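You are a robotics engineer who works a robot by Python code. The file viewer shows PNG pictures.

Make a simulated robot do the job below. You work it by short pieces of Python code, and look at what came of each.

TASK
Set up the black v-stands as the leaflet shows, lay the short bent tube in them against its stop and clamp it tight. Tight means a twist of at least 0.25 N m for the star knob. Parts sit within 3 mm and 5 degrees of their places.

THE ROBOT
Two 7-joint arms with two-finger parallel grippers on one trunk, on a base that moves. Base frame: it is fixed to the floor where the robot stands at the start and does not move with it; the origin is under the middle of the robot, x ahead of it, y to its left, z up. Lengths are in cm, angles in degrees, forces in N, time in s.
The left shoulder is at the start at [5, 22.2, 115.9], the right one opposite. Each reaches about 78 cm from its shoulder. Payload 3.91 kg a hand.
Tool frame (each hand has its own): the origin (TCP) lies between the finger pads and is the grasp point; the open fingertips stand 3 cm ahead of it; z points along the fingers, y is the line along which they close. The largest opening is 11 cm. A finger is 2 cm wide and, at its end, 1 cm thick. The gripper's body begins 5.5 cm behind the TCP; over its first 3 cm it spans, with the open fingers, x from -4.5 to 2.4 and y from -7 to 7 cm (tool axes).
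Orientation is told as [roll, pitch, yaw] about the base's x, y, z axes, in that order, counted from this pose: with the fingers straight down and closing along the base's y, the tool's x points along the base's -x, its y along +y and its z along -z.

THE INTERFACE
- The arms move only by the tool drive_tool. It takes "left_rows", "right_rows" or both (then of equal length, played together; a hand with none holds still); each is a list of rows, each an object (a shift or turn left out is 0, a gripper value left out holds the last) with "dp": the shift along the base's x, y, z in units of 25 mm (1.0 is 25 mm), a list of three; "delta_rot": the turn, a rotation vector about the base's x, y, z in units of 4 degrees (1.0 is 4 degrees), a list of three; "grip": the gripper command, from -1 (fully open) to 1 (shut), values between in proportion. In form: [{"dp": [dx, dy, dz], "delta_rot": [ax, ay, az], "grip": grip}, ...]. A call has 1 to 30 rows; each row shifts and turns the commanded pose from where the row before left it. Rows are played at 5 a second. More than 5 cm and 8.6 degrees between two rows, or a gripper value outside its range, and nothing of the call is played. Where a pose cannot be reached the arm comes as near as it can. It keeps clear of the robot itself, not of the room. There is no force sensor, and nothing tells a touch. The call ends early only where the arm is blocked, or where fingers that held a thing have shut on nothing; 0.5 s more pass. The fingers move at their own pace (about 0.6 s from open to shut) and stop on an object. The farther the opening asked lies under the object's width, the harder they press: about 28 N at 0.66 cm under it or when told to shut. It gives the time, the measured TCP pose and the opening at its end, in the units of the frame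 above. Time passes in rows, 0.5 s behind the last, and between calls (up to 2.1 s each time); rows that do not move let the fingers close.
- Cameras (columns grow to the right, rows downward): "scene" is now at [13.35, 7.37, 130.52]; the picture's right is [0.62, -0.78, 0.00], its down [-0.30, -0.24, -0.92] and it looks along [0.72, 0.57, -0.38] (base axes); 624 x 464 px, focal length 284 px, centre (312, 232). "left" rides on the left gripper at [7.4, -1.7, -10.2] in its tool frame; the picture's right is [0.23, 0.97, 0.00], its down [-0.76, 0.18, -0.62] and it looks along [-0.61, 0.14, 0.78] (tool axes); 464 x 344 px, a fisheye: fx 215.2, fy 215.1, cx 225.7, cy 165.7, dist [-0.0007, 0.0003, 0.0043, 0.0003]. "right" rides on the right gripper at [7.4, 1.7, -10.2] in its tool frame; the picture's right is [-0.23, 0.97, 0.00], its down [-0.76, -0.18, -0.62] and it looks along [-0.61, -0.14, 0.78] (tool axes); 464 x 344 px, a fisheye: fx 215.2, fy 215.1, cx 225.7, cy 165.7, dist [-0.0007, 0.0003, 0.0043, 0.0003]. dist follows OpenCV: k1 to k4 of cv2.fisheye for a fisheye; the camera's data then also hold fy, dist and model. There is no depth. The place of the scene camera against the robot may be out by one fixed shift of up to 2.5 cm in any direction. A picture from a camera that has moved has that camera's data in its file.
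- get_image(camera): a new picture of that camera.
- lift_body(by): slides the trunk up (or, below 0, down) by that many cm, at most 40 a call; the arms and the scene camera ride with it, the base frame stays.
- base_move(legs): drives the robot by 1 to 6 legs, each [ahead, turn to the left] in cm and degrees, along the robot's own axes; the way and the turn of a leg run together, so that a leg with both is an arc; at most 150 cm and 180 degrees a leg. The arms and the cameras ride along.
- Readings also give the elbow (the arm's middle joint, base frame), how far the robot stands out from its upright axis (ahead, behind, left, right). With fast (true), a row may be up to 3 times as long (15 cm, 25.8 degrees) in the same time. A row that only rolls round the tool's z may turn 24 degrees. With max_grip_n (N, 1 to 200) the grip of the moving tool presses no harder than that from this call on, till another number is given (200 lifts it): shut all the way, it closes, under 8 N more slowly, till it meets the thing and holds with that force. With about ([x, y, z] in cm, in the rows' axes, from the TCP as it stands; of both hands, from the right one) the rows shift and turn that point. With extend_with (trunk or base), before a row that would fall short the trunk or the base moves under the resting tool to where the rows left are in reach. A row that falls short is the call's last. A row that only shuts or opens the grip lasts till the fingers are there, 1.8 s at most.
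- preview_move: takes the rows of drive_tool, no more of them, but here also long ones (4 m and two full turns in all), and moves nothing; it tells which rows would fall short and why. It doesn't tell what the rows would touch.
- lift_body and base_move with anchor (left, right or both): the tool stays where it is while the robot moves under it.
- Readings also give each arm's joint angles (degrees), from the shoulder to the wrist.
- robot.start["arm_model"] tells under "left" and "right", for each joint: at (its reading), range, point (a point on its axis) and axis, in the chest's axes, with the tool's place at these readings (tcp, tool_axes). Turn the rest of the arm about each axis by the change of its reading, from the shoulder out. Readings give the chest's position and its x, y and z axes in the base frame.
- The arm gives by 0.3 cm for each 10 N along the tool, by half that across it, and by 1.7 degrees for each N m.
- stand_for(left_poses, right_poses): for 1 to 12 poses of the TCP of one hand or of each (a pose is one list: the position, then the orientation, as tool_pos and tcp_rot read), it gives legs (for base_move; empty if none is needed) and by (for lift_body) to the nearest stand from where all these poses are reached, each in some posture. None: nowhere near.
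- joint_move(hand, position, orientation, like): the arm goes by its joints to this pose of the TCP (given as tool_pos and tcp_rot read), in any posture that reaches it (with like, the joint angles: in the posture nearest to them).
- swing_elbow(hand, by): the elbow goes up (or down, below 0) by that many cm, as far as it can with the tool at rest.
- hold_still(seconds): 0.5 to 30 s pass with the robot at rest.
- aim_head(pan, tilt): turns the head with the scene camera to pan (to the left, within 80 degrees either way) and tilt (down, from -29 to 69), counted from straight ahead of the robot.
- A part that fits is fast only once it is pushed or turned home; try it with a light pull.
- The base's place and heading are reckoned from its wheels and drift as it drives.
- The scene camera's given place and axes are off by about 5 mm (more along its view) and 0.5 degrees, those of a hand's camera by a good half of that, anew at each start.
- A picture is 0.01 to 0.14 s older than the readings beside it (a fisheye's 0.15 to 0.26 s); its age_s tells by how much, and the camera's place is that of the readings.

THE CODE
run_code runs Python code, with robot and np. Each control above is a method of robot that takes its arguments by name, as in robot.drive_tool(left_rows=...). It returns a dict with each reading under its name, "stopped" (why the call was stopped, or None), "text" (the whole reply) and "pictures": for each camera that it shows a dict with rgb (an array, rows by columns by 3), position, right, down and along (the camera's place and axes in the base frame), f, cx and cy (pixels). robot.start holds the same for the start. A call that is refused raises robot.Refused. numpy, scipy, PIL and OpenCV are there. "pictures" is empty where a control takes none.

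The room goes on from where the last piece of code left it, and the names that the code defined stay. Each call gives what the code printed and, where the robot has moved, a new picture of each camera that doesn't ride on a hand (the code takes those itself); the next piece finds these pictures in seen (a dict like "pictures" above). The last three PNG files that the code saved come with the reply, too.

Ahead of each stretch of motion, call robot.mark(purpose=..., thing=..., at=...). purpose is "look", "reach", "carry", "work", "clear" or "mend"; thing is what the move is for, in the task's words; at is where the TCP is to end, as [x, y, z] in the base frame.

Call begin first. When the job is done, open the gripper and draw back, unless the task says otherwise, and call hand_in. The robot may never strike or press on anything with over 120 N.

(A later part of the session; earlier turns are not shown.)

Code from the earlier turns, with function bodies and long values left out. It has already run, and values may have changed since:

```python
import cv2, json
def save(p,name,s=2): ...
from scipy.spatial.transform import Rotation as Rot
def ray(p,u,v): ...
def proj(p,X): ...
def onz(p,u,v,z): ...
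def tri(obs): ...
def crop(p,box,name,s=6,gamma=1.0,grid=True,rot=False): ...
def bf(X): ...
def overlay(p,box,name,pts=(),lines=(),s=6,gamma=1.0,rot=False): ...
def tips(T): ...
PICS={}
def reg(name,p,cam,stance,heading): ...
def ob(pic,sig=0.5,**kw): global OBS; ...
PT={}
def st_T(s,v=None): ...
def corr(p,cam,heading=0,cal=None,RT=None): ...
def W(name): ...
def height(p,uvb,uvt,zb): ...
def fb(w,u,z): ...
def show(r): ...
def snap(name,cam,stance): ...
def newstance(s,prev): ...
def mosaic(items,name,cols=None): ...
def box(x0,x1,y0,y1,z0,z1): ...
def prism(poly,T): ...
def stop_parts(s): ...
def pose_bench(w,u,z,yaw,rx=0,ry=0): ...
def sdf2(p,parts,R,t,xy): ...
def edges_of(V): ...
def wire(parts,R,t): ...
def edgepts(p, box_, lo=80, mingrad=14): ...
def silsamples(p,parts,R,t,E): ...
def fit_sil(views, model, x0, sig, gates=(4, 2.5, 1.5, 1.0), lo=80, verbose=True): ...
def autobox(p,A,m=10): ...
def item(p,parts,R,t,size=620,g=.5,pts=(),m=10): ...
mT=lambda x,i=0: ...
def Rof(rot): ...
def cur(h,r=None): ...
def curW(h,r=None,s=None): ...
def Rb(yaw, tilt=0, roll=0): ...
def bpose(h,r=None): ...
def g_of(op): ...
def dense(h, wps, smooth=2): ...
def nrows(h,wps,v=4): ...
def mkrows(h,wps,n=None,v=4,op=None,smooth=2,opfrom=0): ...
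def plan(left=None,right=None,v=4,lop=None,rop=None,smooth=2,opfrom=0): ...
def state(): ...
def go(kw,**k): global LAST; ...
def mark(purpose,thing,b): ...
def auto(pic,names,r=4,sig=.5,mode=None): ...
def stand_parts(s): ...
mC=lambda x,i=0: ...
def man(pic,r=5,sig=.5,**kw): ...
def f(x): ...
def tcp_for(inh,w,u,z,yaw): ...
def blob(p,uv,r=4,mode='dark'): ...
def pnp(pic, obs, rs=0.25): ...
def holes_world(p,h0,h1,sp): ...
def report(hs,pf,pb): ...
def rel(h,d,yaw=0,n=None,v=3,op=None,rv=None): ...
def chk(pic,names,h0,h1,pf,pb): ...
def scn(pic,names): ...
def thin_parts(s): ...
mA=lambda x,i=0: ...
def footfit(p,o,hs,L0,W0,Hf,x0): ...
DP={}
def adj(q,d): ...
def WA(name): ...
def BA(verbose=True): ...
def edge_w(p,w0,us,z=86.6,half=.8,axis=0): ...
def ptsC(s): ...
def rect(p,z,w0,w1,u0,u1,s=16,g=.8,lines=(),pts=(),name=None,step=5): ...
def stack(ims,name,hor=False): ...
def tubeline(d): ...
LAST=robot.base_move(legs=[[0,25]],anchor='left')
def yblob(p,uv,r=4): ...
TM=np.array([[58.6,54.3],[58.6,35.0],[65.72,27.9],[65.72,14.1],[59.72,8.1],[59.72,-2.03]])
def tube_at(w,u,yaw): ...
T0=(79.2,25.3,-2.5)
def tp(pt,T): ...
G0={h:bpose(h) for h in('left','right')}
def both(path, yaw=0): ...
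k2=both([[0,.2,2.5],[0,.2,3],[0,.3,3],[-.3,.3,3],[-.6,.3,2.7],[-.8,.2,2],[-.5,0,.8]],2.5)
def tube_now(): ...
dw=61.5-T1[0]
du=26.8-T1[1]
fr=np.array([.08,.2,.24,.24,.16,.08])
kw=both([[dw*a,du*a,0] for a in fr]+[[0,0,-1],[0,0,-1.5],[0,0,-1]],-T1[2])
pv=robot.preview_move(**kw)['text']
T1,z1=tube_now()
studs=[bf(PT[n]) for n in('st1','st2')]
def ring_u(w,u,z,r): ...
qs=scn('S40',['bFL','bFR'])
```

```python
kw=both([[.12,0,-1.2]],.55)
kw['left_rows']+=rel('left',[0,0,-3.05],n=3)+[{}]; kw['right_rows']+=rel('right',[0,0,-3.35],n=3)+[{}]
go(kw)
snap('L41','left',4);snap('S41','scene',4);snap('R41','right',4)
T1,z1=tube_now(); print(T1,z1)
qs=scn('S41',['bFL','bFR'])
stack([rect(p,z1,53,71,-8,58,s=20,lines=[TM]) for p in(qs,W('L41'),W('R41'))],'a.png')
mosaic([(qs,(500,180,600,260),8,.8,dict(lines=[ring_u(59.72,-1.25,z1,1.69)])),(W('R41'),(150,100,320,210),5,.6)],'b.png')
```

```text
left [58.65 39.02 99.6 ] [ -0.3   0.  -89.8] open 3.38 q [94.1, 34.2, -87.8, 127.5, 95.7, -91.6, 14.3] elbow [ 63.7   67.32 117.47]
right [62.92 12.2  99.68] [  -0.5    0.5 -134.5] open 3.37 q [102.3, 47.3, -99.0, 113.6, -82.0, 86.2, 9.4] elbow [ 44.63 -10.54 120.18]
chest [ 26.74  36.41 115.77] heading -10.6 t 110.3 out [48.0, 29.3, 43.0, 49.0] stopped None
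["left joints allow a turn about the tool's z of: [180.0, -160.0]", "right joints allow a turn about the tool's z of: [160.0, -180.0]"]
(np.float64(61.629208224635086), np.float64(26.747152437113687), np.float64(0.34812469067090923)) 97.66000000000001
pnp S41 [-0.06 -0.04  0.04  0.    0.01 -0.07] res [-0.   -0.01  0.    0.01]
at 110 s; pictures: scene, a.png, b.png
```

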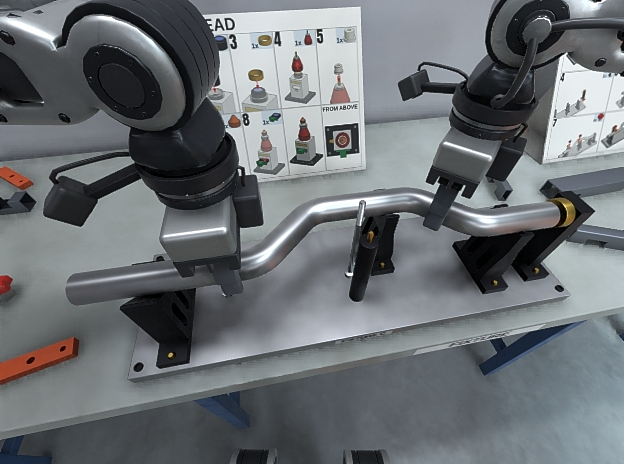

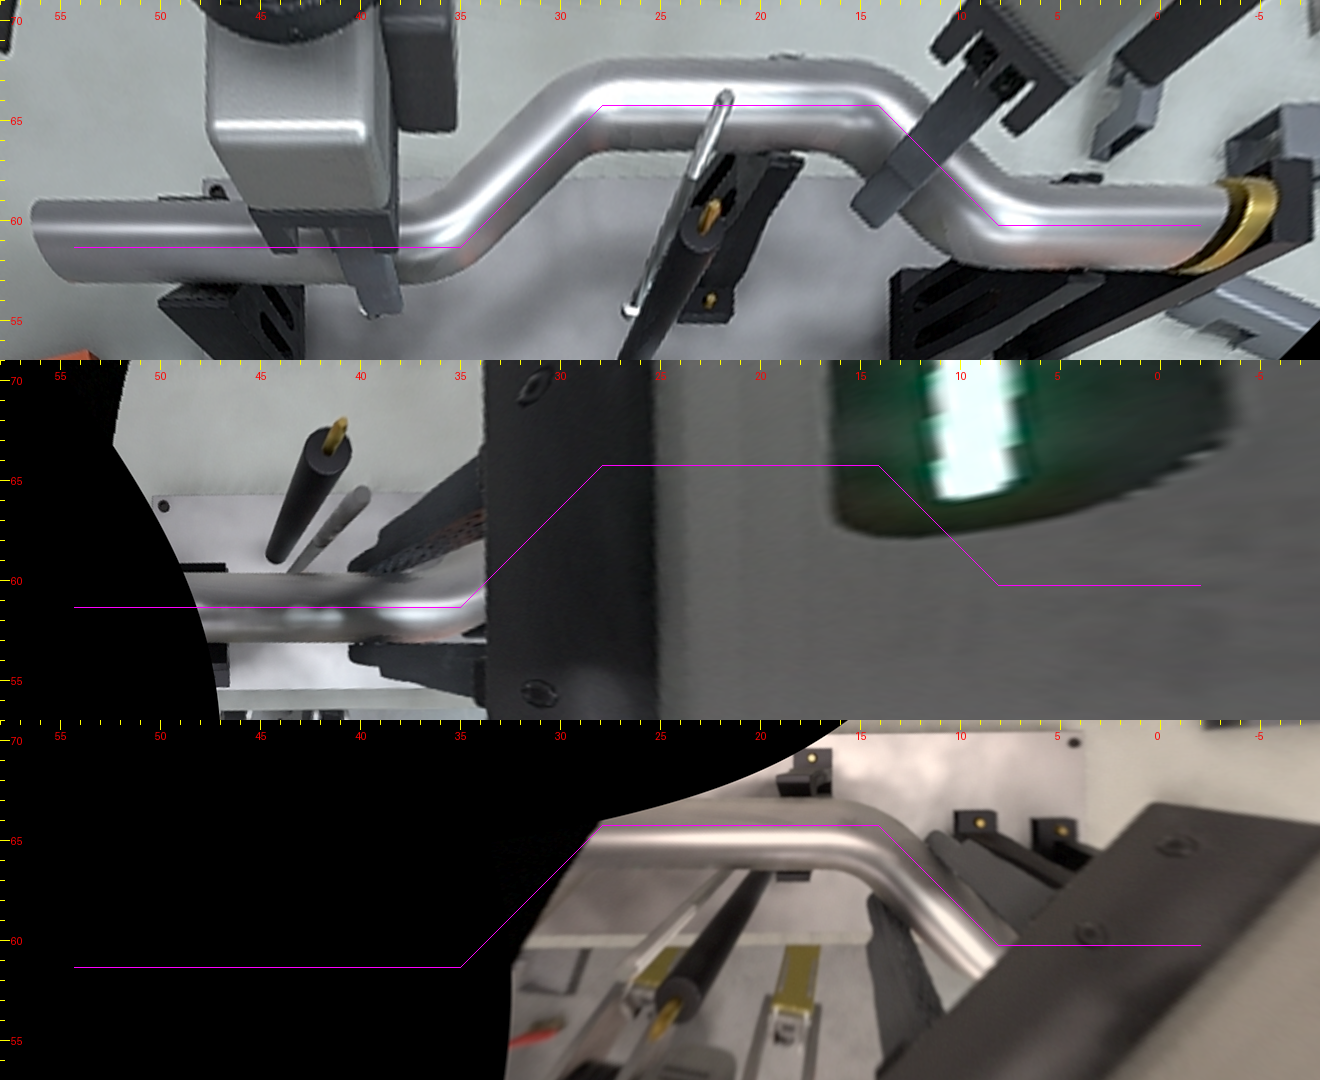

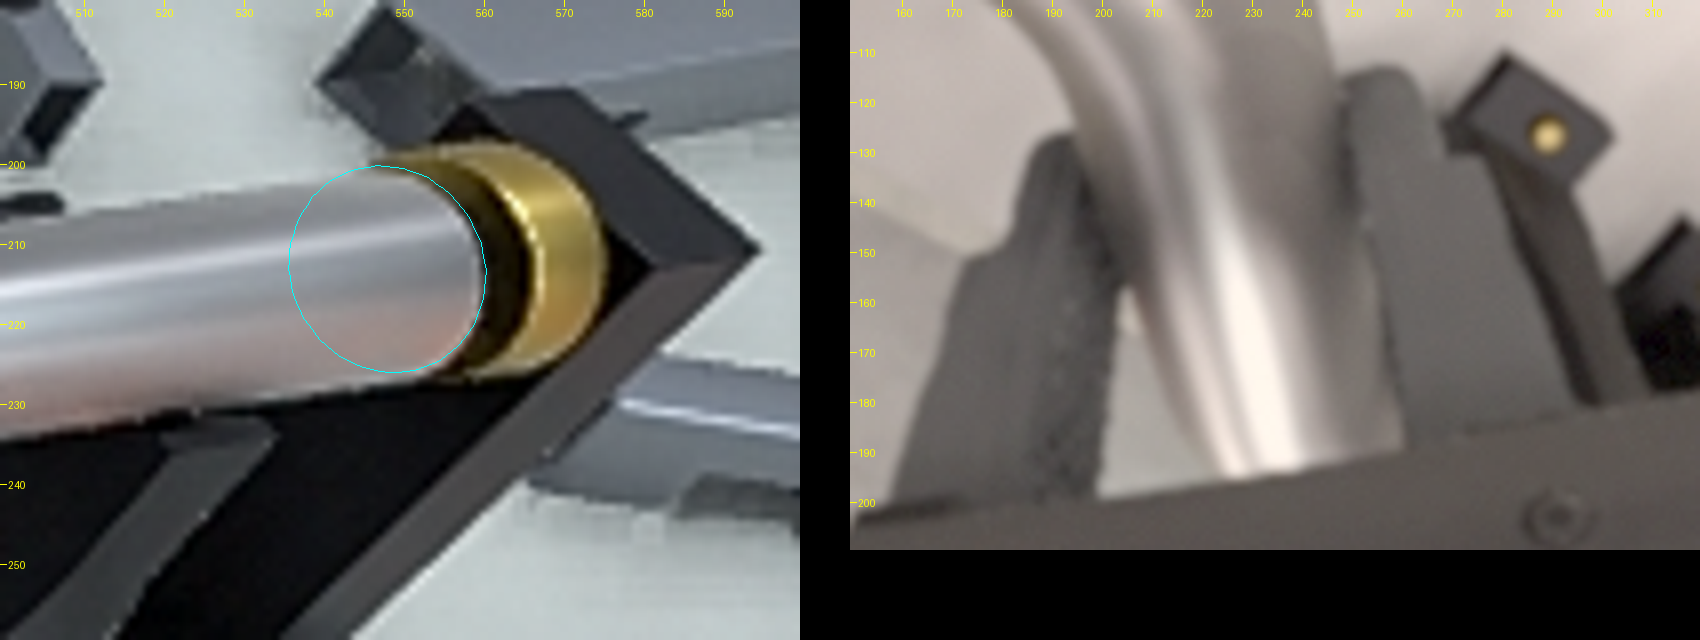

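```python
print('px/cm',proj(qs,fb(59.7,-2,97.4))-proj(qs,fb(59.7,-1,97.4)),proj(qs,fb(59.7,-2,98.4))-proj(qs,fb(59.7,-2,97.4)),proj(qs,fb(60.7,-2,97.4))-proj(qs,fb(59.7,-2,97.4)))
mark('work','short bent tube',[58.6,38.2,99.3])
go({'left_rows':rel('left',[-.05,-.8,0],n=3)+[{}],'right_rows':rel('right',[.08,-.8,0],n=3)+[{}]})
snap('L42','left',4);snap('S42','scene',4);snap('R42','right',4)
mosaic([(W(n),(500,180,600,260),7,.8) for n in('S41','S42')],'b.png')
```

```text
px/cm [ 6.81 -1.01] [ 5.   -5.43] [-5.38 -5.34]
left [58.75 38.38 99.67] [ -0.3   0.2 -89.6] open 3.38 q [94.0, 32.6, -87.7, 126.4, 95.7, -91.8, 14.9] elbow [ 63.82  66.55 117.79]
right [63.02 11.56 99.78] [  -0.5    0.4 -134.4] open 3.37 q [102.2, 48.2, -99.1, 113.3, -82.1, 86.4, 8.0] elbow [ 44.47 -10.43 120.13]
chest [ 26.75  36.4  115.82] heading -10.6 t 111.2 out [48.3, 29.3, 42.3, 49.4] stopped None
["left joints allow a turn about the tool's z of: [180.0, -160.0]", "right joints allow a turn about the tool's z of: [160.0, -180.0]"]
at 111 s; pictures: scene, b.png
```

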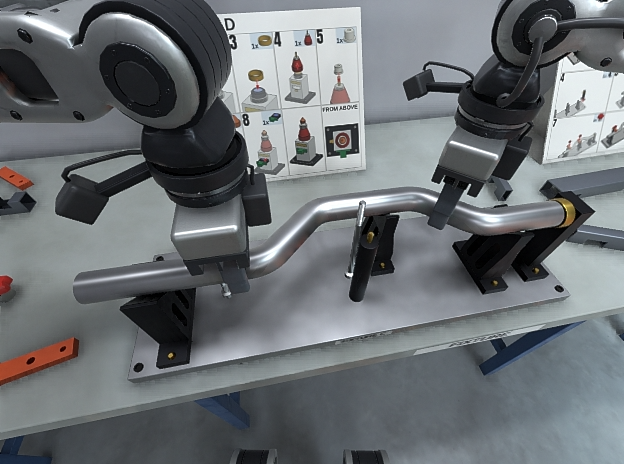

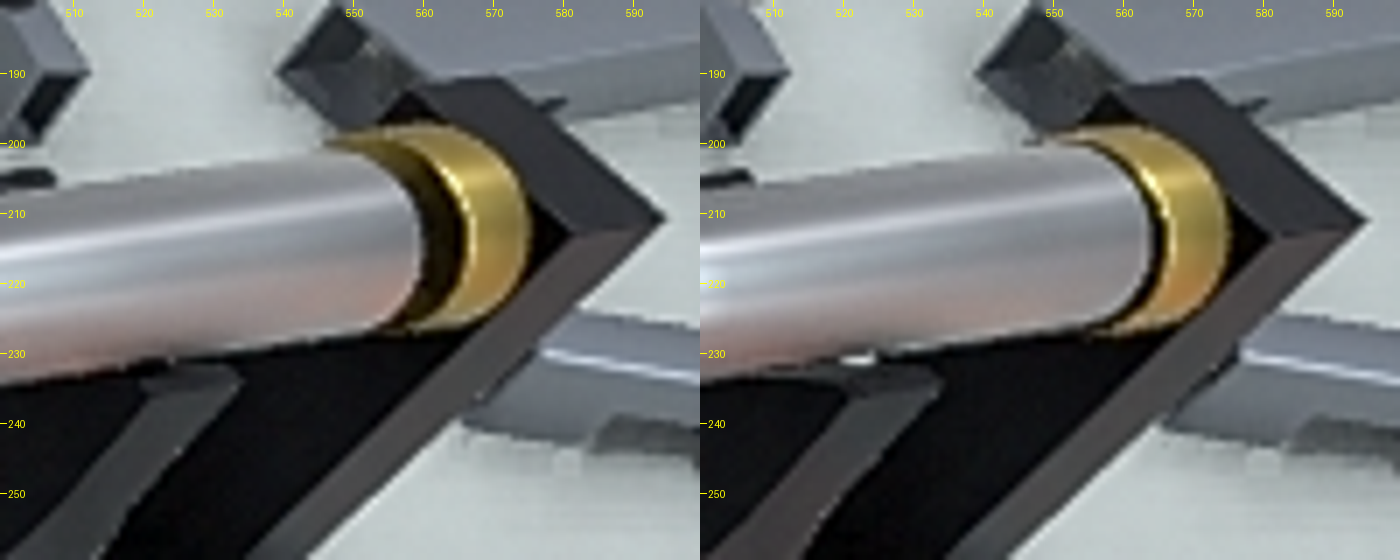

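```python
go({'left_rows':rel('left',[0,-.25,-.1])+[{}]+rel('left',[0,0,-.35])+[{}],'right_rows':rel('right',[0,-.25,-.1])+[{}]+rel('right',[0,0,-.35])+[{}]})
snap('L43','left',4);snap('S43','scene',4);snap('R43','right',4)
mosaic([(W(n),(500,180,600,260),7,.8) for n in('S42','S43')],'b.png')
def shift(a,b,box):
    x0,y0,x1,y1=box; A=cv2.cvtColor(PICS[a]['p']['rgb'],cv2.COLOR_RGB2GRAY).astype(np.float32);B=cv2.cvtColor(PICS[b]['p']['rgb'],cv2.COLOR_RGB2GRAY).astype(np.float32)
    Mx=np.array([[1,0,x0],[0,1,y0]],np.float32); cc,Mx=cv2.findTransformECC(A[y0:y1,x0:x1].copy(),B,Mx,cv2.MOTION_TRANSLATION,(3,100,1e-6),None,1); return np.round(Mx[:,2]-[x0,y0],2),round(cc,3)
for n in('S42','S43'): print(n,'stop top',shift('S41',n,(580,200,600,225)),'bolt',shift('S41',n,(550,280,570,298)),'stand3',shift('S41',n,(460,245,480,275)))
```

```text
left [58.4  38.08 99.5 ] [ -0.    0.1 -89.3] open 3.38 q [93.6, 32.0, -88.0, 126.4, 94.9, -91.4, 15.7] elbow [ 64.33  66.35 117.64]
right [62.93 11.3  99.53] [  -0.1    0.4 -134.1] open 3.37 q [102.0, 48.6, -99.2, 113.3, -82.8, 86.3, 7.5] elbow [ 44.32 -10.87 119.88]
chest [ 26.64  36.57 115.74] heading -10.6 t 112.1 out [48.2, 29.3, 42.0, 49.5] stopped None
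["left joints allow a turn about the tool's z of: [180.0, -160.0]", "right joints allow a turn about the tool's z of: [160.0, -180.0]"]
S42 stop top (array([-0.1 ,  0.37]), 0.994) bolt (array([-0.18,  0.35]), 0.982) stand3 (array([-0.07,  0.34]), 0.981)
S43 stop top (array([-0.8 ,  0.31]), 0.994) bolt (array([-0.63,  0.11]), 0.988) stand3 (array([-0.33,  0.19]), 0.976)
at 112 s; pictures: scene, b.png
```

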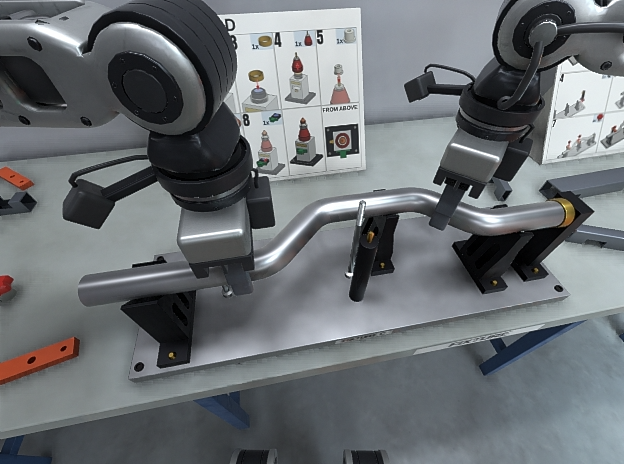

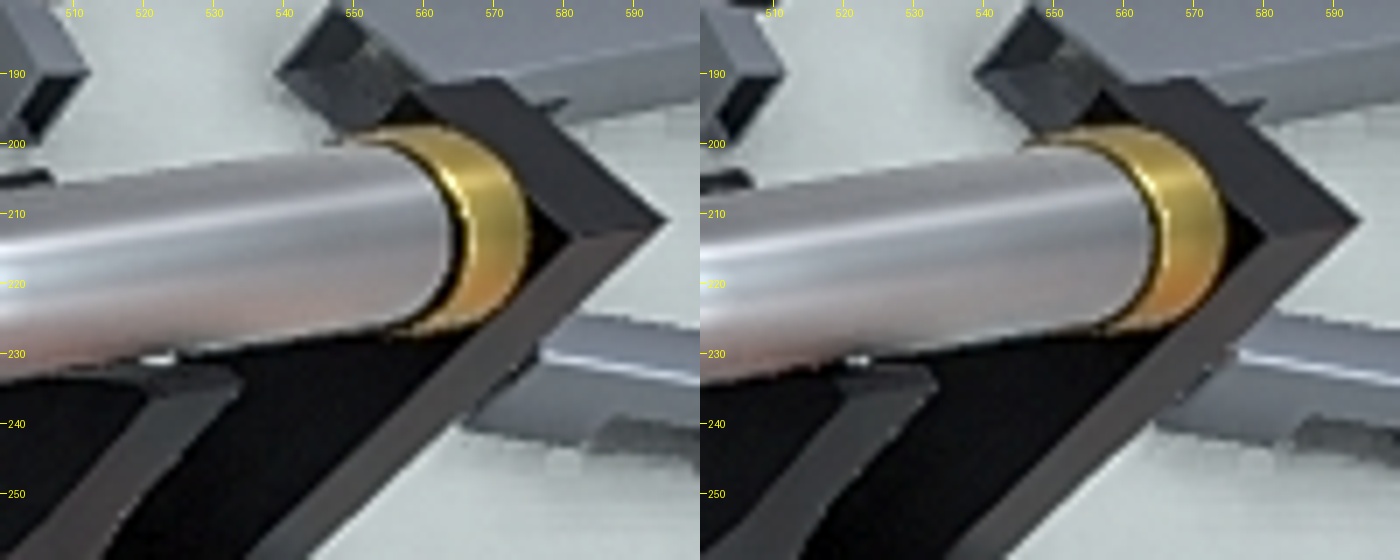

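```python
mark('clear','short bent tube',[58.6,38,107])
go({'left_rows':rel('left',[0,.08,-.15])+[{'grip':g_of(5.2)}]+rel('left',[0,0,7],n=3),'right_rows':rel('right',[0,.08,-.15])+[{'grip':g_of(5.2)}]+rel('right',[0,0,7],n=3)})
snap('S44','scene',4)
w8=WA('S8'); 
sp1=[bf(tri([(w8,161.3,301.3),(WA('L8'),187.3,22.5),(WA('S36'),30.5,360.3)])[0]),bf(tri([(w8,183.8,297.5),(WA('L8'),180.2,40),(WA('S36'),62.5,348.3)])[0])]; print(sp1)
mark('reach','clamp strap',[sp1[0][0],sp1[0][1],88])
y1=np.degrees(np.arctan2(*(sp1[0]-sp1[1])[1::-1])); print(y1)
assert abs(sp1[0][0]-57.5)<2 and abs(sp1[0][1]-66.5)<2
kw=plan(left=[([58.5,41,107.5],None),([58,62,105],Rb(y1-180)),([sp1[0][0],sp1[0][1],95],None)],right=[([62,8,108],None),([55.5,-6.05,108],Rb(225))],lop=4.4)
for h in kw: kw[h].append({})
pv=robot.preview_move(**kw)['text']; print(pv); assert pv.startswith('every')
go(kw)
snap('L45','left',4);snap('S45','scene',4);snap('R45','right',4)
save(PICS['L45']['p'],'a.png');rect(W('R45'),97.3,52,68,-8,10,s=50,step=1,name='b.png',g=.7);save(PICS['S45']['p'],'c.png')
```

```text
left [ 58.49  38.08 106.03] [ -0.    0.1 -89.3] open 5.18 q [100.3, 31.2, -80.7, 123.5, 105.6, -97.2, 15.2] elbow [ 63.71  65.82 120.51]
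right [ 62.87  11.29 106.06] [   0.1    0.  -134.1] open 5.17 q [109.4, 47.6, -95.7, 110.8, -74.9, 93.5, 6.5] elbow [ 44.02 -10.38 122.85]
chest [ 26.77  36.45 115.76] heading -10.6 t 113.9 out [48.2, 29.3, 42.0, 49.1] stopped None
["left joints allow a turn about the tool's z of: [190.0, -200.0]", "right joints allow a turn about the tool's z of: [170.0, -180.0]"]
[array([57.26, 66.96, 85.92]), array([58.09, 63.44, 86.03])]
103.18115247885929
every row is in reach
left [57.15 66.92 95.32] [ -0.1  -0.2 -76.6] open 4.37 q [82.9, 102.9, -87.4, 140.6, 87.8, -85.9, -28.3] elbow [ 36.55  87.17 116.44]
right [ 55.46  -6.05 107.91] [   0.1    0.4 -135.1] open 5.17 q [111.7, 78.5, -92.1, 112.4, -78.4, 105.7, -20.0] elbow [ 29.36 -15.85 118.32]
chest [ 26.77  36.45 115.72] heading -10.6 t 116.5 out [44.1, 29.3, 57.9, 57.1] stopped None
["left joints allow a turn about the tool's z of: [140.0, -200.0]", "right joints allow a turn about the tool's z of: [190.0, -150.0]"]
at 116 s; pictures: scene, a.png, b.png, c.png
```

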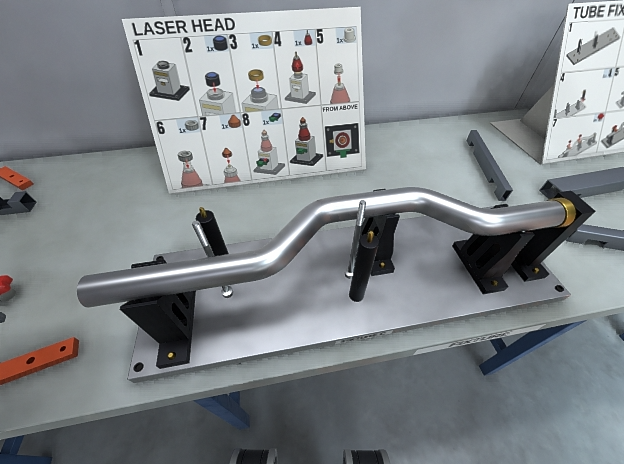

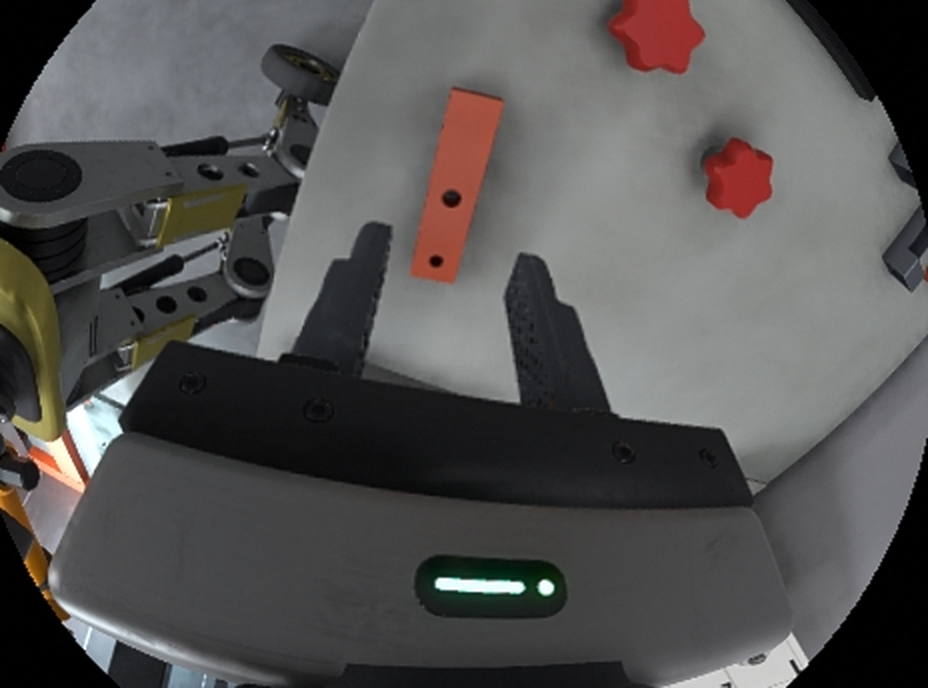

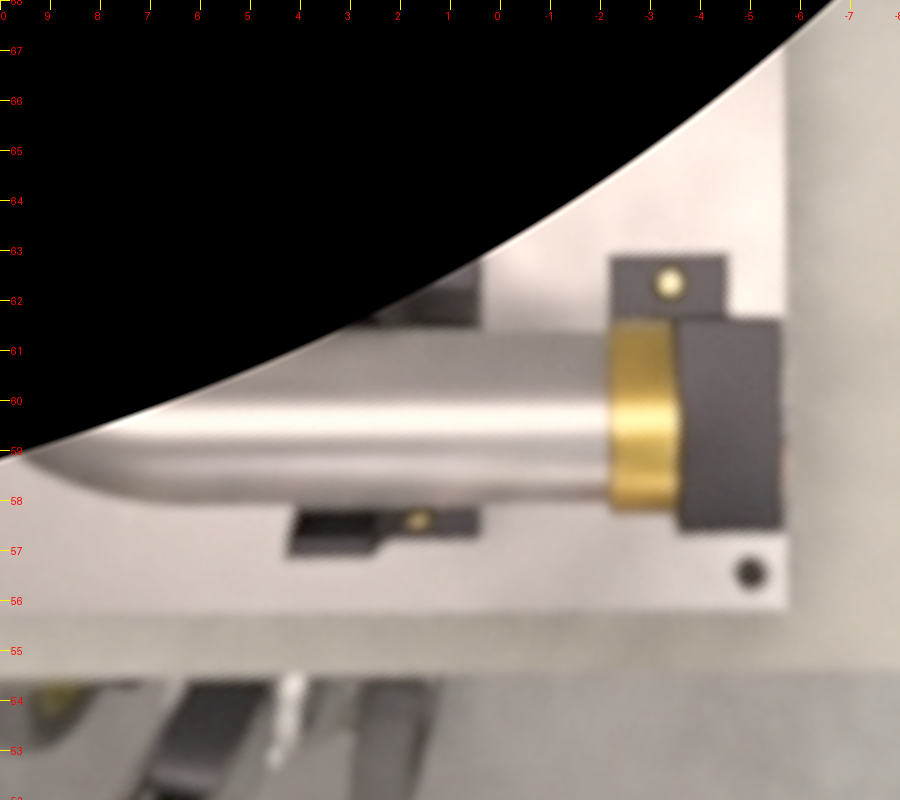

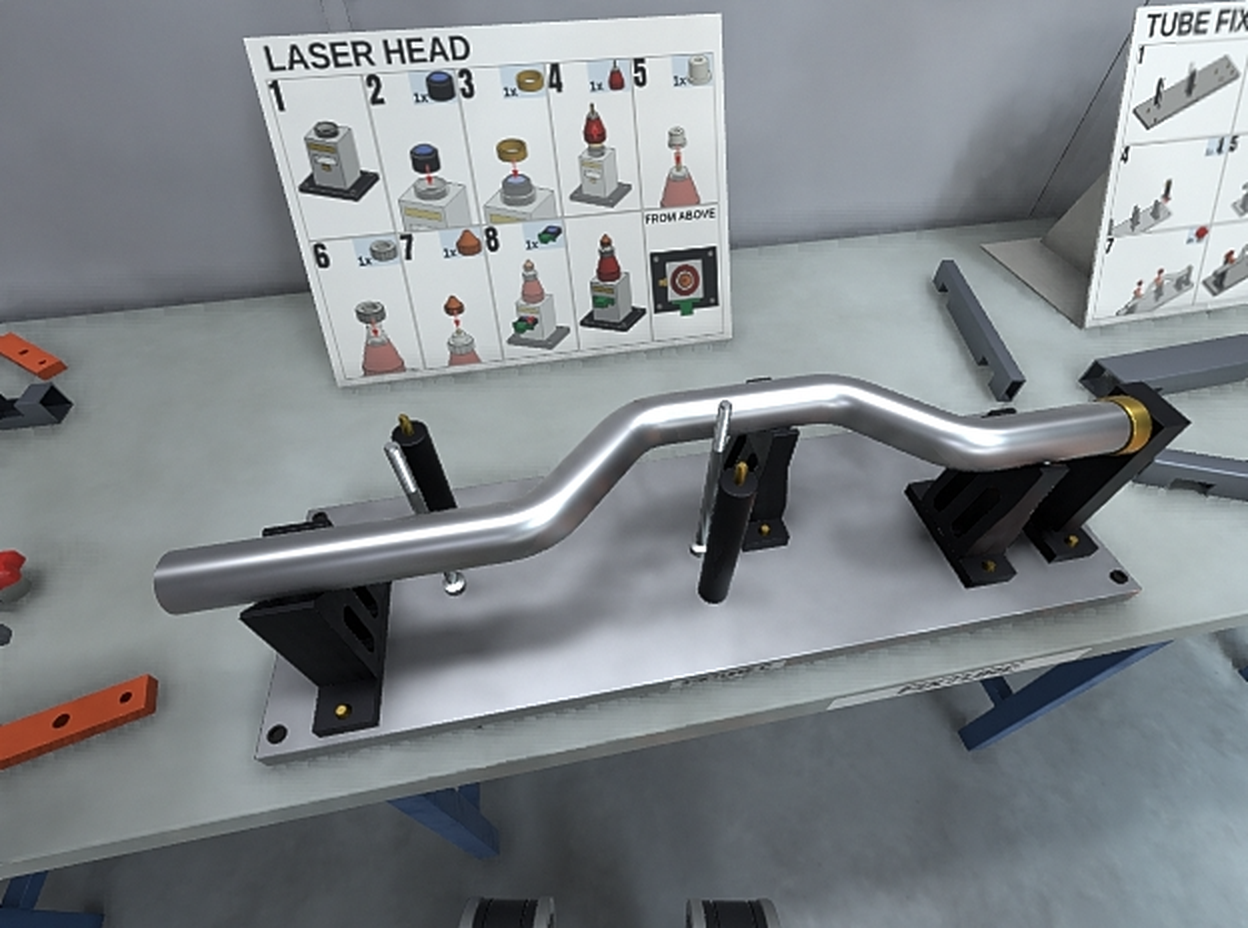

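```python
q=W('L45'); hs_,hh_=blob(q,(225.3,98.8),7),blob(q,(217.8,130),5); print(hs_,hh_)
print(holes_world(q,hs_,hh_,3.6))
A,B=bf(onz(q,*hs_,85.95)),bf(onz(q,*hh_,85.95)); print(A,B,np.linalg.norm(A-B))
qs=scn('S45',['bFL','bFR']); print(bf(tri([(q,*hs_),(qs,*blob(qs,(30.5,360),6))])[0]),bf(tri([(q,*hh_),(qs,*blob(qs,(62.5,348),5))])[0]))
y1=np.degrees(np.arctan2(*(B-A)[1::-1])); print(y1)
g=A+(A-B)/3.6*.6
kw=plan(left=[([g[0],g[1],88.6],Rb(y1))],v=2.2); kw['left_rows'].append({})
pv=robot.preview_move(**kw)['text']; print(pv); assert pv.startswith('every') and abs(y1+76.6)<2
go(kw); snap('L46','left',4);snap('S46','scene',4)
mosaic([(W('L46'),(140,10,320,210),4,.7),(W('S46'),(0,300,110,410),7,.7)],'a.png')
```

```text
[225.34  98.98] [217.61 130.16]
(array([57.16, 66.94, 85.79]), array([58.  , 63.44, 85.79]))
[57.13 67.   85.95] [57.97 63.52 85.95] 3.5701517604507824
pnp S45 [-0.06 -0.04  0.03  0.    0.02 -0.07] res [-0.   -0.01  0.    0.01]
[57.2  66.98 85.95] [58.05 63.48 85.92]
-76.4620212570131
every row is in reach
left [57.02 67.61 88.5 ] [  0.    0.3 -76.7] open 4.37 q [73.9, 100.4, -96.5, 137.3, 74.9, -73.0, -27.0] elbow [ 37.72  87.52 116.6 ]
right [ 55.43  -6.12 107.97] [   0.1    0.4 -135.1] open 5.17 q [111.7, 78.5, -92.1, 112.2, -78.5, 105.7, -20.2] elbow [ 29.36 -15.85 118.32]
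chest [ 26.76  36.45 115.72] heading -10.6 t 118.1 out [44.2, 29.3, 58.1, 57.1] stopped None
["left joints allow a turn about the tool's z of: [140.0, -200.0]"]
at 118 s; pictures: scene, a.png
```

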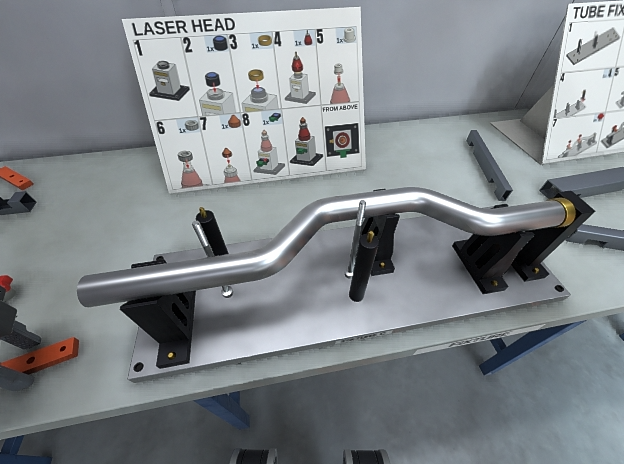

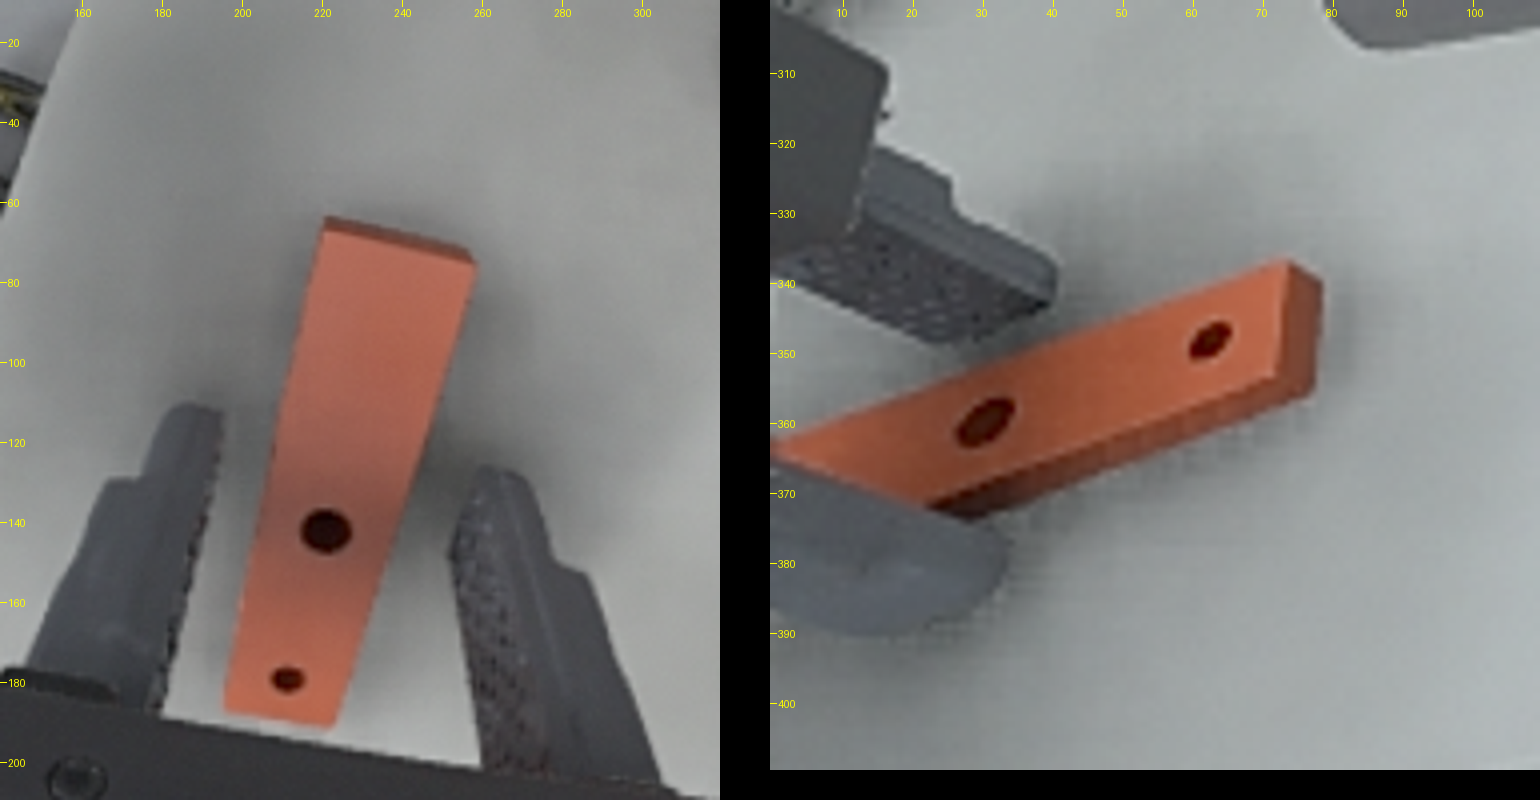

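```python
q=W('L46'); print(holes_world(q,blob(q,(221,142),9),blob(q,(211.5,179),6),3.6))
go({'left_rows':rel('left',[0,0,-.55])+[{'grip':1}]})
snap('L47','left',4); assert 2<LAST['left_opening']<2.7
s1=bf(PT['st1']); print(s1,bf(PT['h1']))
mark('carry','clamp strap',[s1[0]-.6,s1[1],102.2])
l0=bpose('left')[0]
kw=plan(left=[(l0+[.3,0,4],None),([59,65,105],Rb(-50)),([61,54,107],Rb(-12)),([s1[0]-.6,s1[1]+3.5,106.7],Rb(0))]); kw['left_rows'].append({})
pv=robot.preview_move(**kw)['text']; print(pv); assert pv.startswith('every')
go(kw); snap('L48','left',4);snap('S48','scene',4)
mosaic([(W('L47'),(140,40,300,210),4,.7),(W('L48'),(130,40,290,210),5,.7,dict(pts=[PT['st1'],PT['h1']]))],'a.png')
overlay(W('S48'),(80,130,280,320),'b.png',pts=[PT['st1'],PT['h1']],s=5)
```

```text
(array([57.04, 66.86, 85.99]), array([57.89, 63.35, 85.99]))
left [57.05 67.61 88.12] [  0.    0.4 -76.8] open 2.35 q [73.3, 99.9, -97.1, 137.0, 74.1, -72.2, -26.7] elbow [ 38.07  87.17 116.31]
right [ 55.42  -6.14 107.95] [   0.1    0.4 -135.1] open 5.17 q [111.7, 78.5, -92.2, 112.3, -78.5, 105.7, -20.2] elbow [ 29.36 -15.85 118.32]
chest [ 26.75  36.44 115.73] heading -10.6 t 119.0 out [44.2, 29.3, 58.1, 57.2] stopped None
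["left joints allow a turn about the tool's z of: [140.0, -200.0]"]
[ 62.14  42.07 101.81] [ 65.7   42.06 100.62]
every row is in reach
left [ 61.53  45.56 106.49] [-0.1 -0.4  0.3] open 2.35 q [100.1, 48.0, -79.6, 126.9, 105.9, -100.0, 91.7] elbow [ 60.34  74.06 119.96]
right [ 55.45  -6.1  107.97] [   0.1    0.3 -135.1] open 5.17 q [111.7, 78.5, -92.2, 112.3, -78.5, 105.6, -20.2] elbow [ 29.5  -16.02 118.63]
chest [ 26.77  36.47 115.8 ] heading -10.6 t 122.1 out [44.2, 29.3, 49.4, 57.1] stopped None
["left joints allow a turn about the tool's z of: [260.0, -80.0]"]
at 122 s; pictures: scene, a.png, b.png
```

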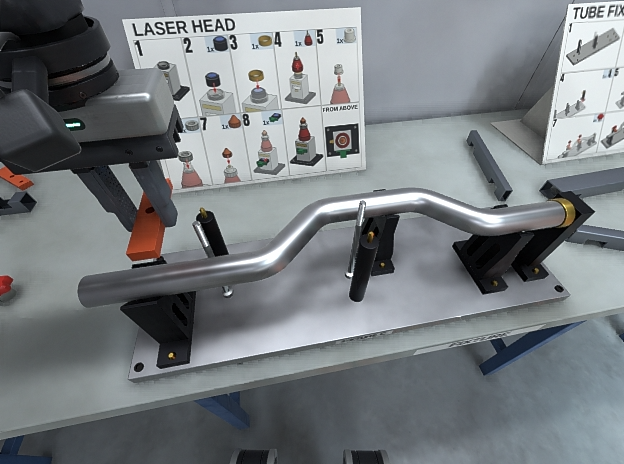

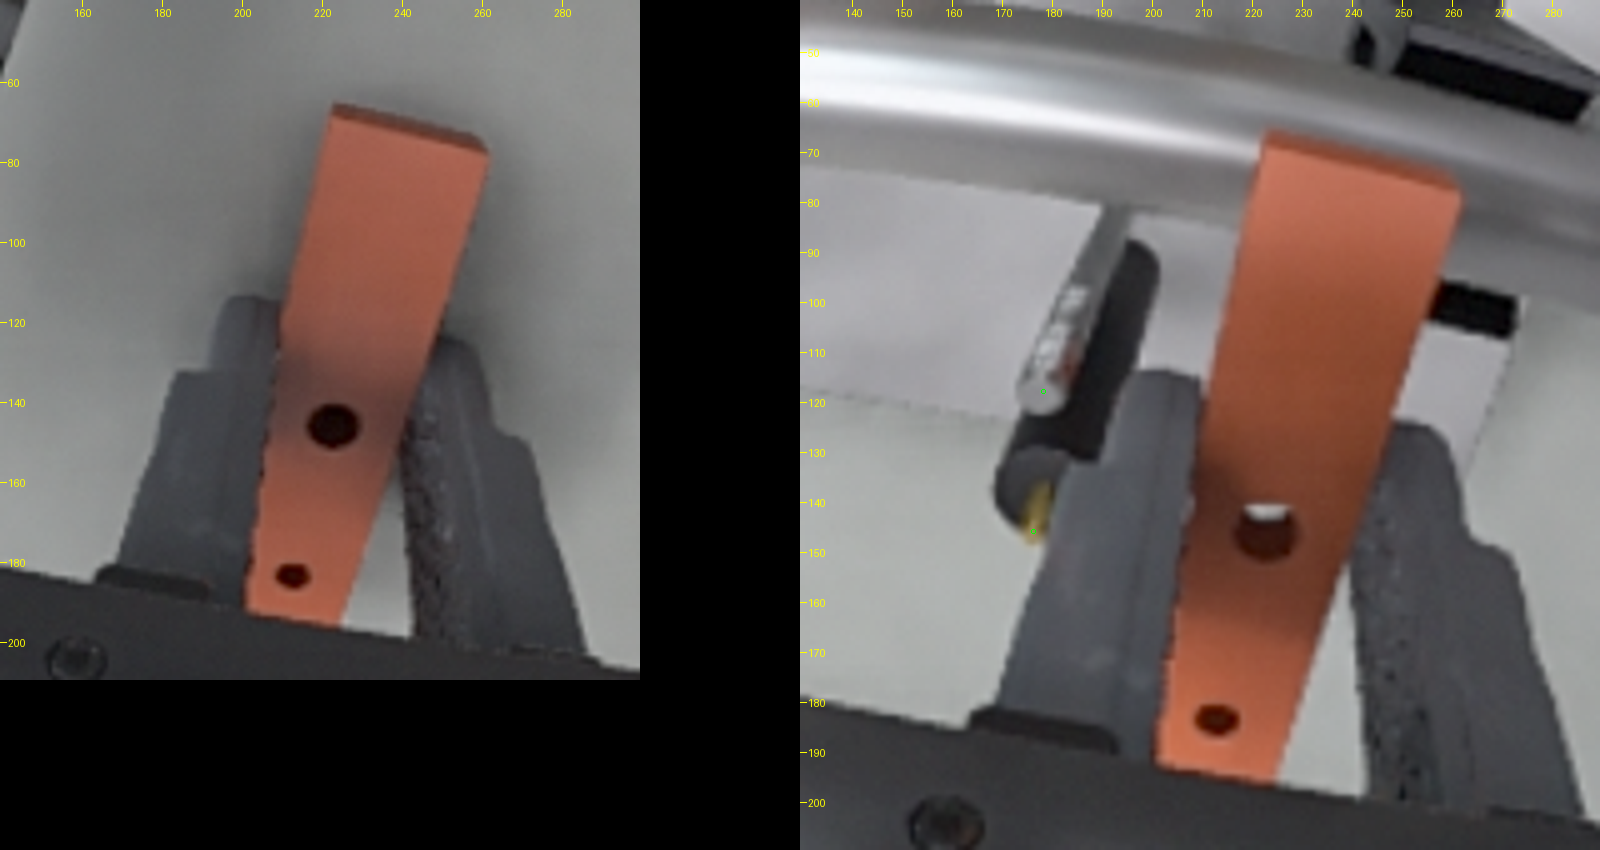

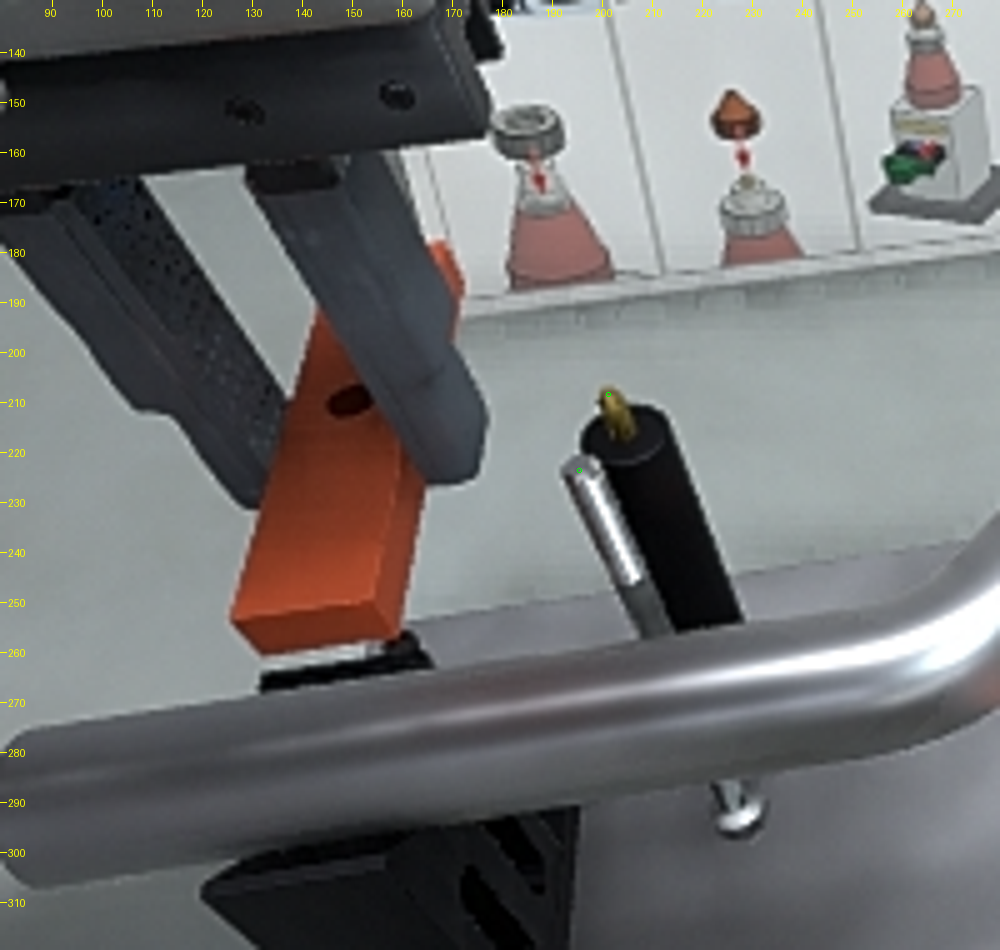

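```python
ob('L48',st1=(177.7,118.5),h1=(175.8,146.6),sig=.6); ob('S48',st1=(195.5,223),h1=(201.1,208),nut1=(227.2,292.3),sig=.6); man('S48',r=6,bFL=(138.5,367),bFR=(558,288))
BA()
q,qs=WA('L48'),WA('S48'); print(DP['L48'],DP['S48'])
q47=W('L47'); hS=[blob(q47,(222.7,145.8),9),blob(q47,(212.7,183.3),6)]; print(hS, blob(q,(212.7,183.3),6))
print('spacing',np.linalg.norm((PT['st1']-PT['h1'])[:2]),np.linalg.norm((PT['st2']-PT['h2'])[:2]))
hs=holes_world(q,*hS,3.6); e,yaw=report(hs,'st1','h1'); ht=bf(tri([(q,*hS[0]),(qs,149.4,209.7)])[0]); print('tri',ht, bf(PT['st1']))
assert abs(e[0])<.6 and abs(e[1]+3.5)<.6 and abs(yaw)<2
dz=bf(PT['st1'])[2]+.7+1.2-hs[0][2]
go({'left_rows':rel('left',[e[0],e[1],dz],yaw*.7,n=3)+[{}]})
snap('L49','left',4);snap('S49','scene',4)
mosaic([(W('L49'),(130,20,320,210),4,.7,dict(pts=[PT['st1'],PT['h1'],PT['bBL']])),(W('S49'),(130,170,270,310),6,.8,dict(pts=[PT['st1'],PT['h1']]))],'a.png')
hs=holes_world(W('L49'),*hS,3.6); e,yaw=report(hs,'st1','h1')
```

```text
bFL [138.42 366.85]; bFR [558.56 288.25]; 
cost 48.5 {'scene': array([ 0.14,  0.19, -0.77,  0.49, -0.31, -0.21,  0.62, -0.41, -1.34]), 'left': array([ 0.06,  0.08, -0.01, -0.21, -0.07, -0.17]), 'right': array([ 0.05,  0.05, -0.16, -0.07,  0.24, -0.18])} {0: array([0., 0., 0.]), 1: array([-0.09,  0.15, -0.31]), 2: array([ 1.01, -0.16, -0.26]), 3: array([ 0.99,  0.07, -0.28]), 4: array([ 0.75, -0.23,  0.26])}
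[-0.01  0.01 -0.02  0.    0.01  0.  ] [-0.04 -0.    0.01 -0.04 -0.01 -0.04]
[array([222.96, 145.93]), array([212.79, 183.54])] [213.01 183.5 ]
spacing 3.5639360295298195 3.6141063452353217
holes [ 61.94  45.71 104.74] [ 65.54  45.73 104.74] need [ 0.2  -3.65] [ 0.17 -3.69] yaw -0.54
tri [ 62.25  45.73 104.36] [ 62.15  42.06 101.82]
left [ 61.75  42.06 105.5 ] [-0.1  -0.3  -0.34] open 2.35 q [100.0, 40.5, -82.6, 123.3, 103.7, -97.4, 94.5] elbow [ 62.24  70.53 120.23]
right [ 55.38  -6.1  107.96] [   0.1     0.3  -135.14] open 5.17 q [111.6, 78.6, -92.2, 112.3, -78.6, 105.6, -20.2] elbow [ 29.43 -16.   118.63]
chest [ 26.73  36.5  115.88] heading -10.6 t 123.3 out [44.2, 29.3, 46.2, 57.1] stopped None
["left joints allow a turn about the tool's z of: [270.0, -80.0]"]
holes [ 62.28  41.97 103.56] [ 65.88  41.97 103.56] need [-0.13  0.09] [-0.17  0.08] yaw -0.11
at 123 s; pictures: scene, a.png
```

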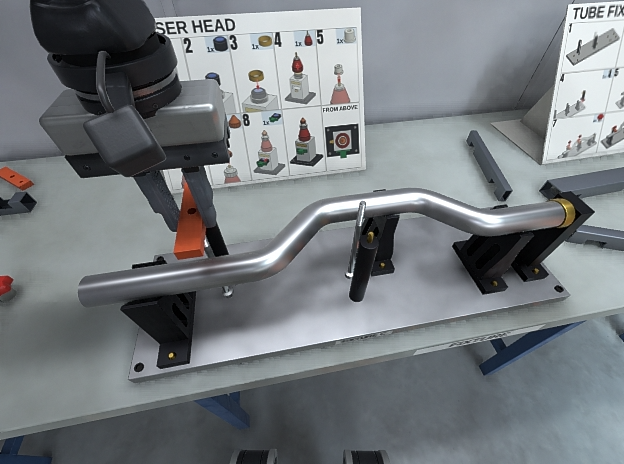

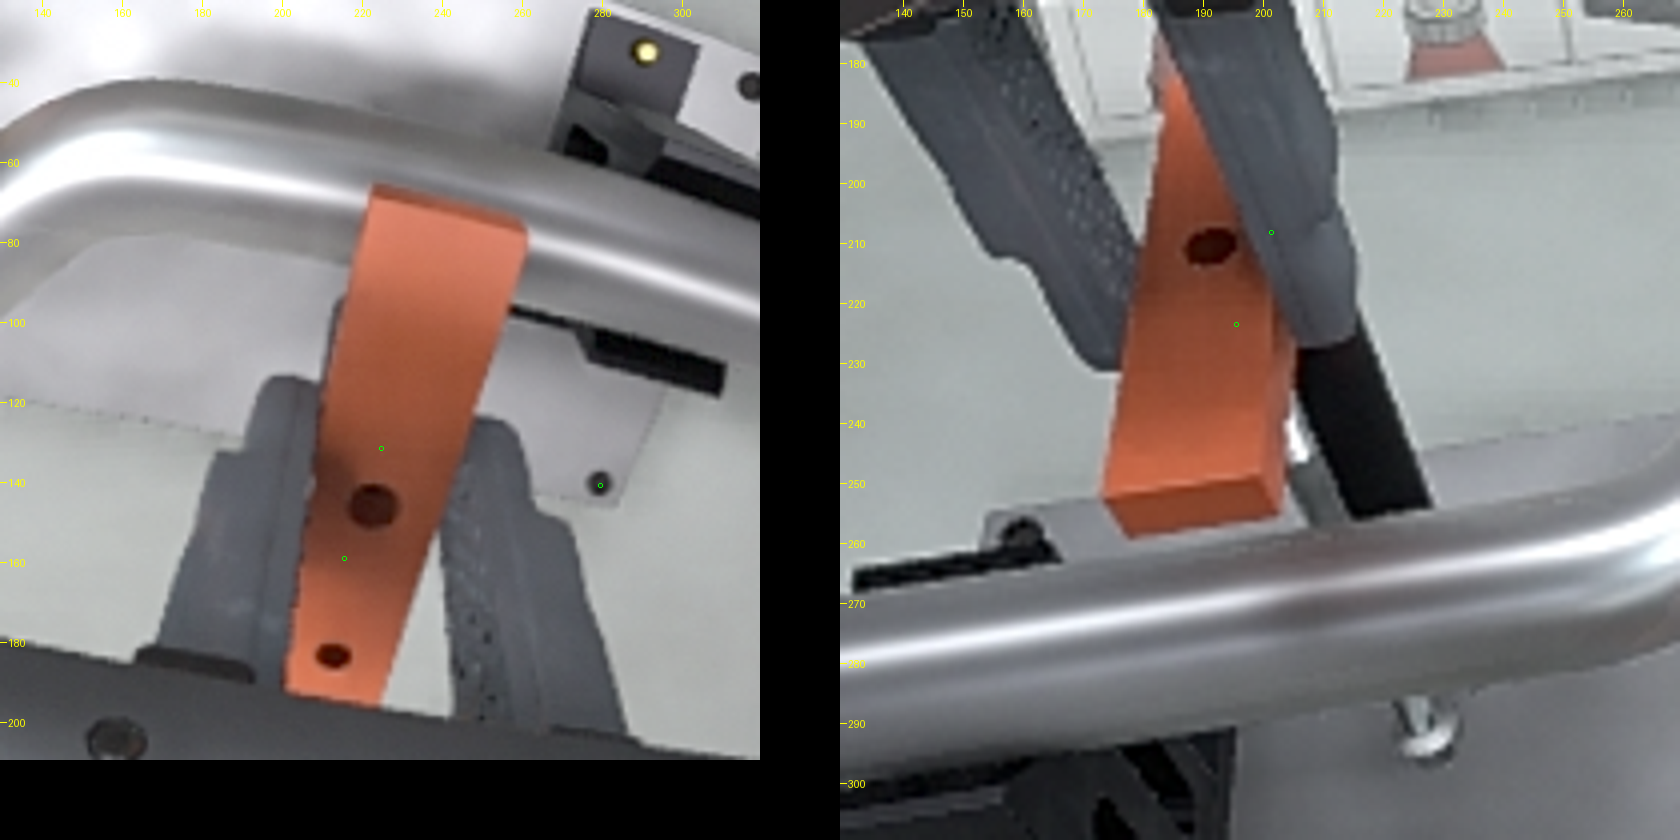

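```python
p=PICS['L49']['p']; ob('L49',t1f=yblob(p,(291,32),5),sig=.4); man('L49',r=6,bFL=(317.5,41),sig=.4); man('L49',r=5,bBL=(279.5,140),sig=.4)
p=WA('L48'); print(proj(p,PT['t1f']),proj(p,PT['bFL']),proj(p,PT['bBL']))
mosaic([(PICS[n]['p'],(195,55,275,205),6,.7) for n in('L46','L49')]+[(PICS['L48']['p'],(240,0,320,60),6,.7)],'a.png')
```

```text
bFL [317.69  41.21]; 
bBL [279.46 140.43]; 
[261.88  26.32] [290.95  34.35] [256.41 134.17]
at 123 s; pictures: a.png
```

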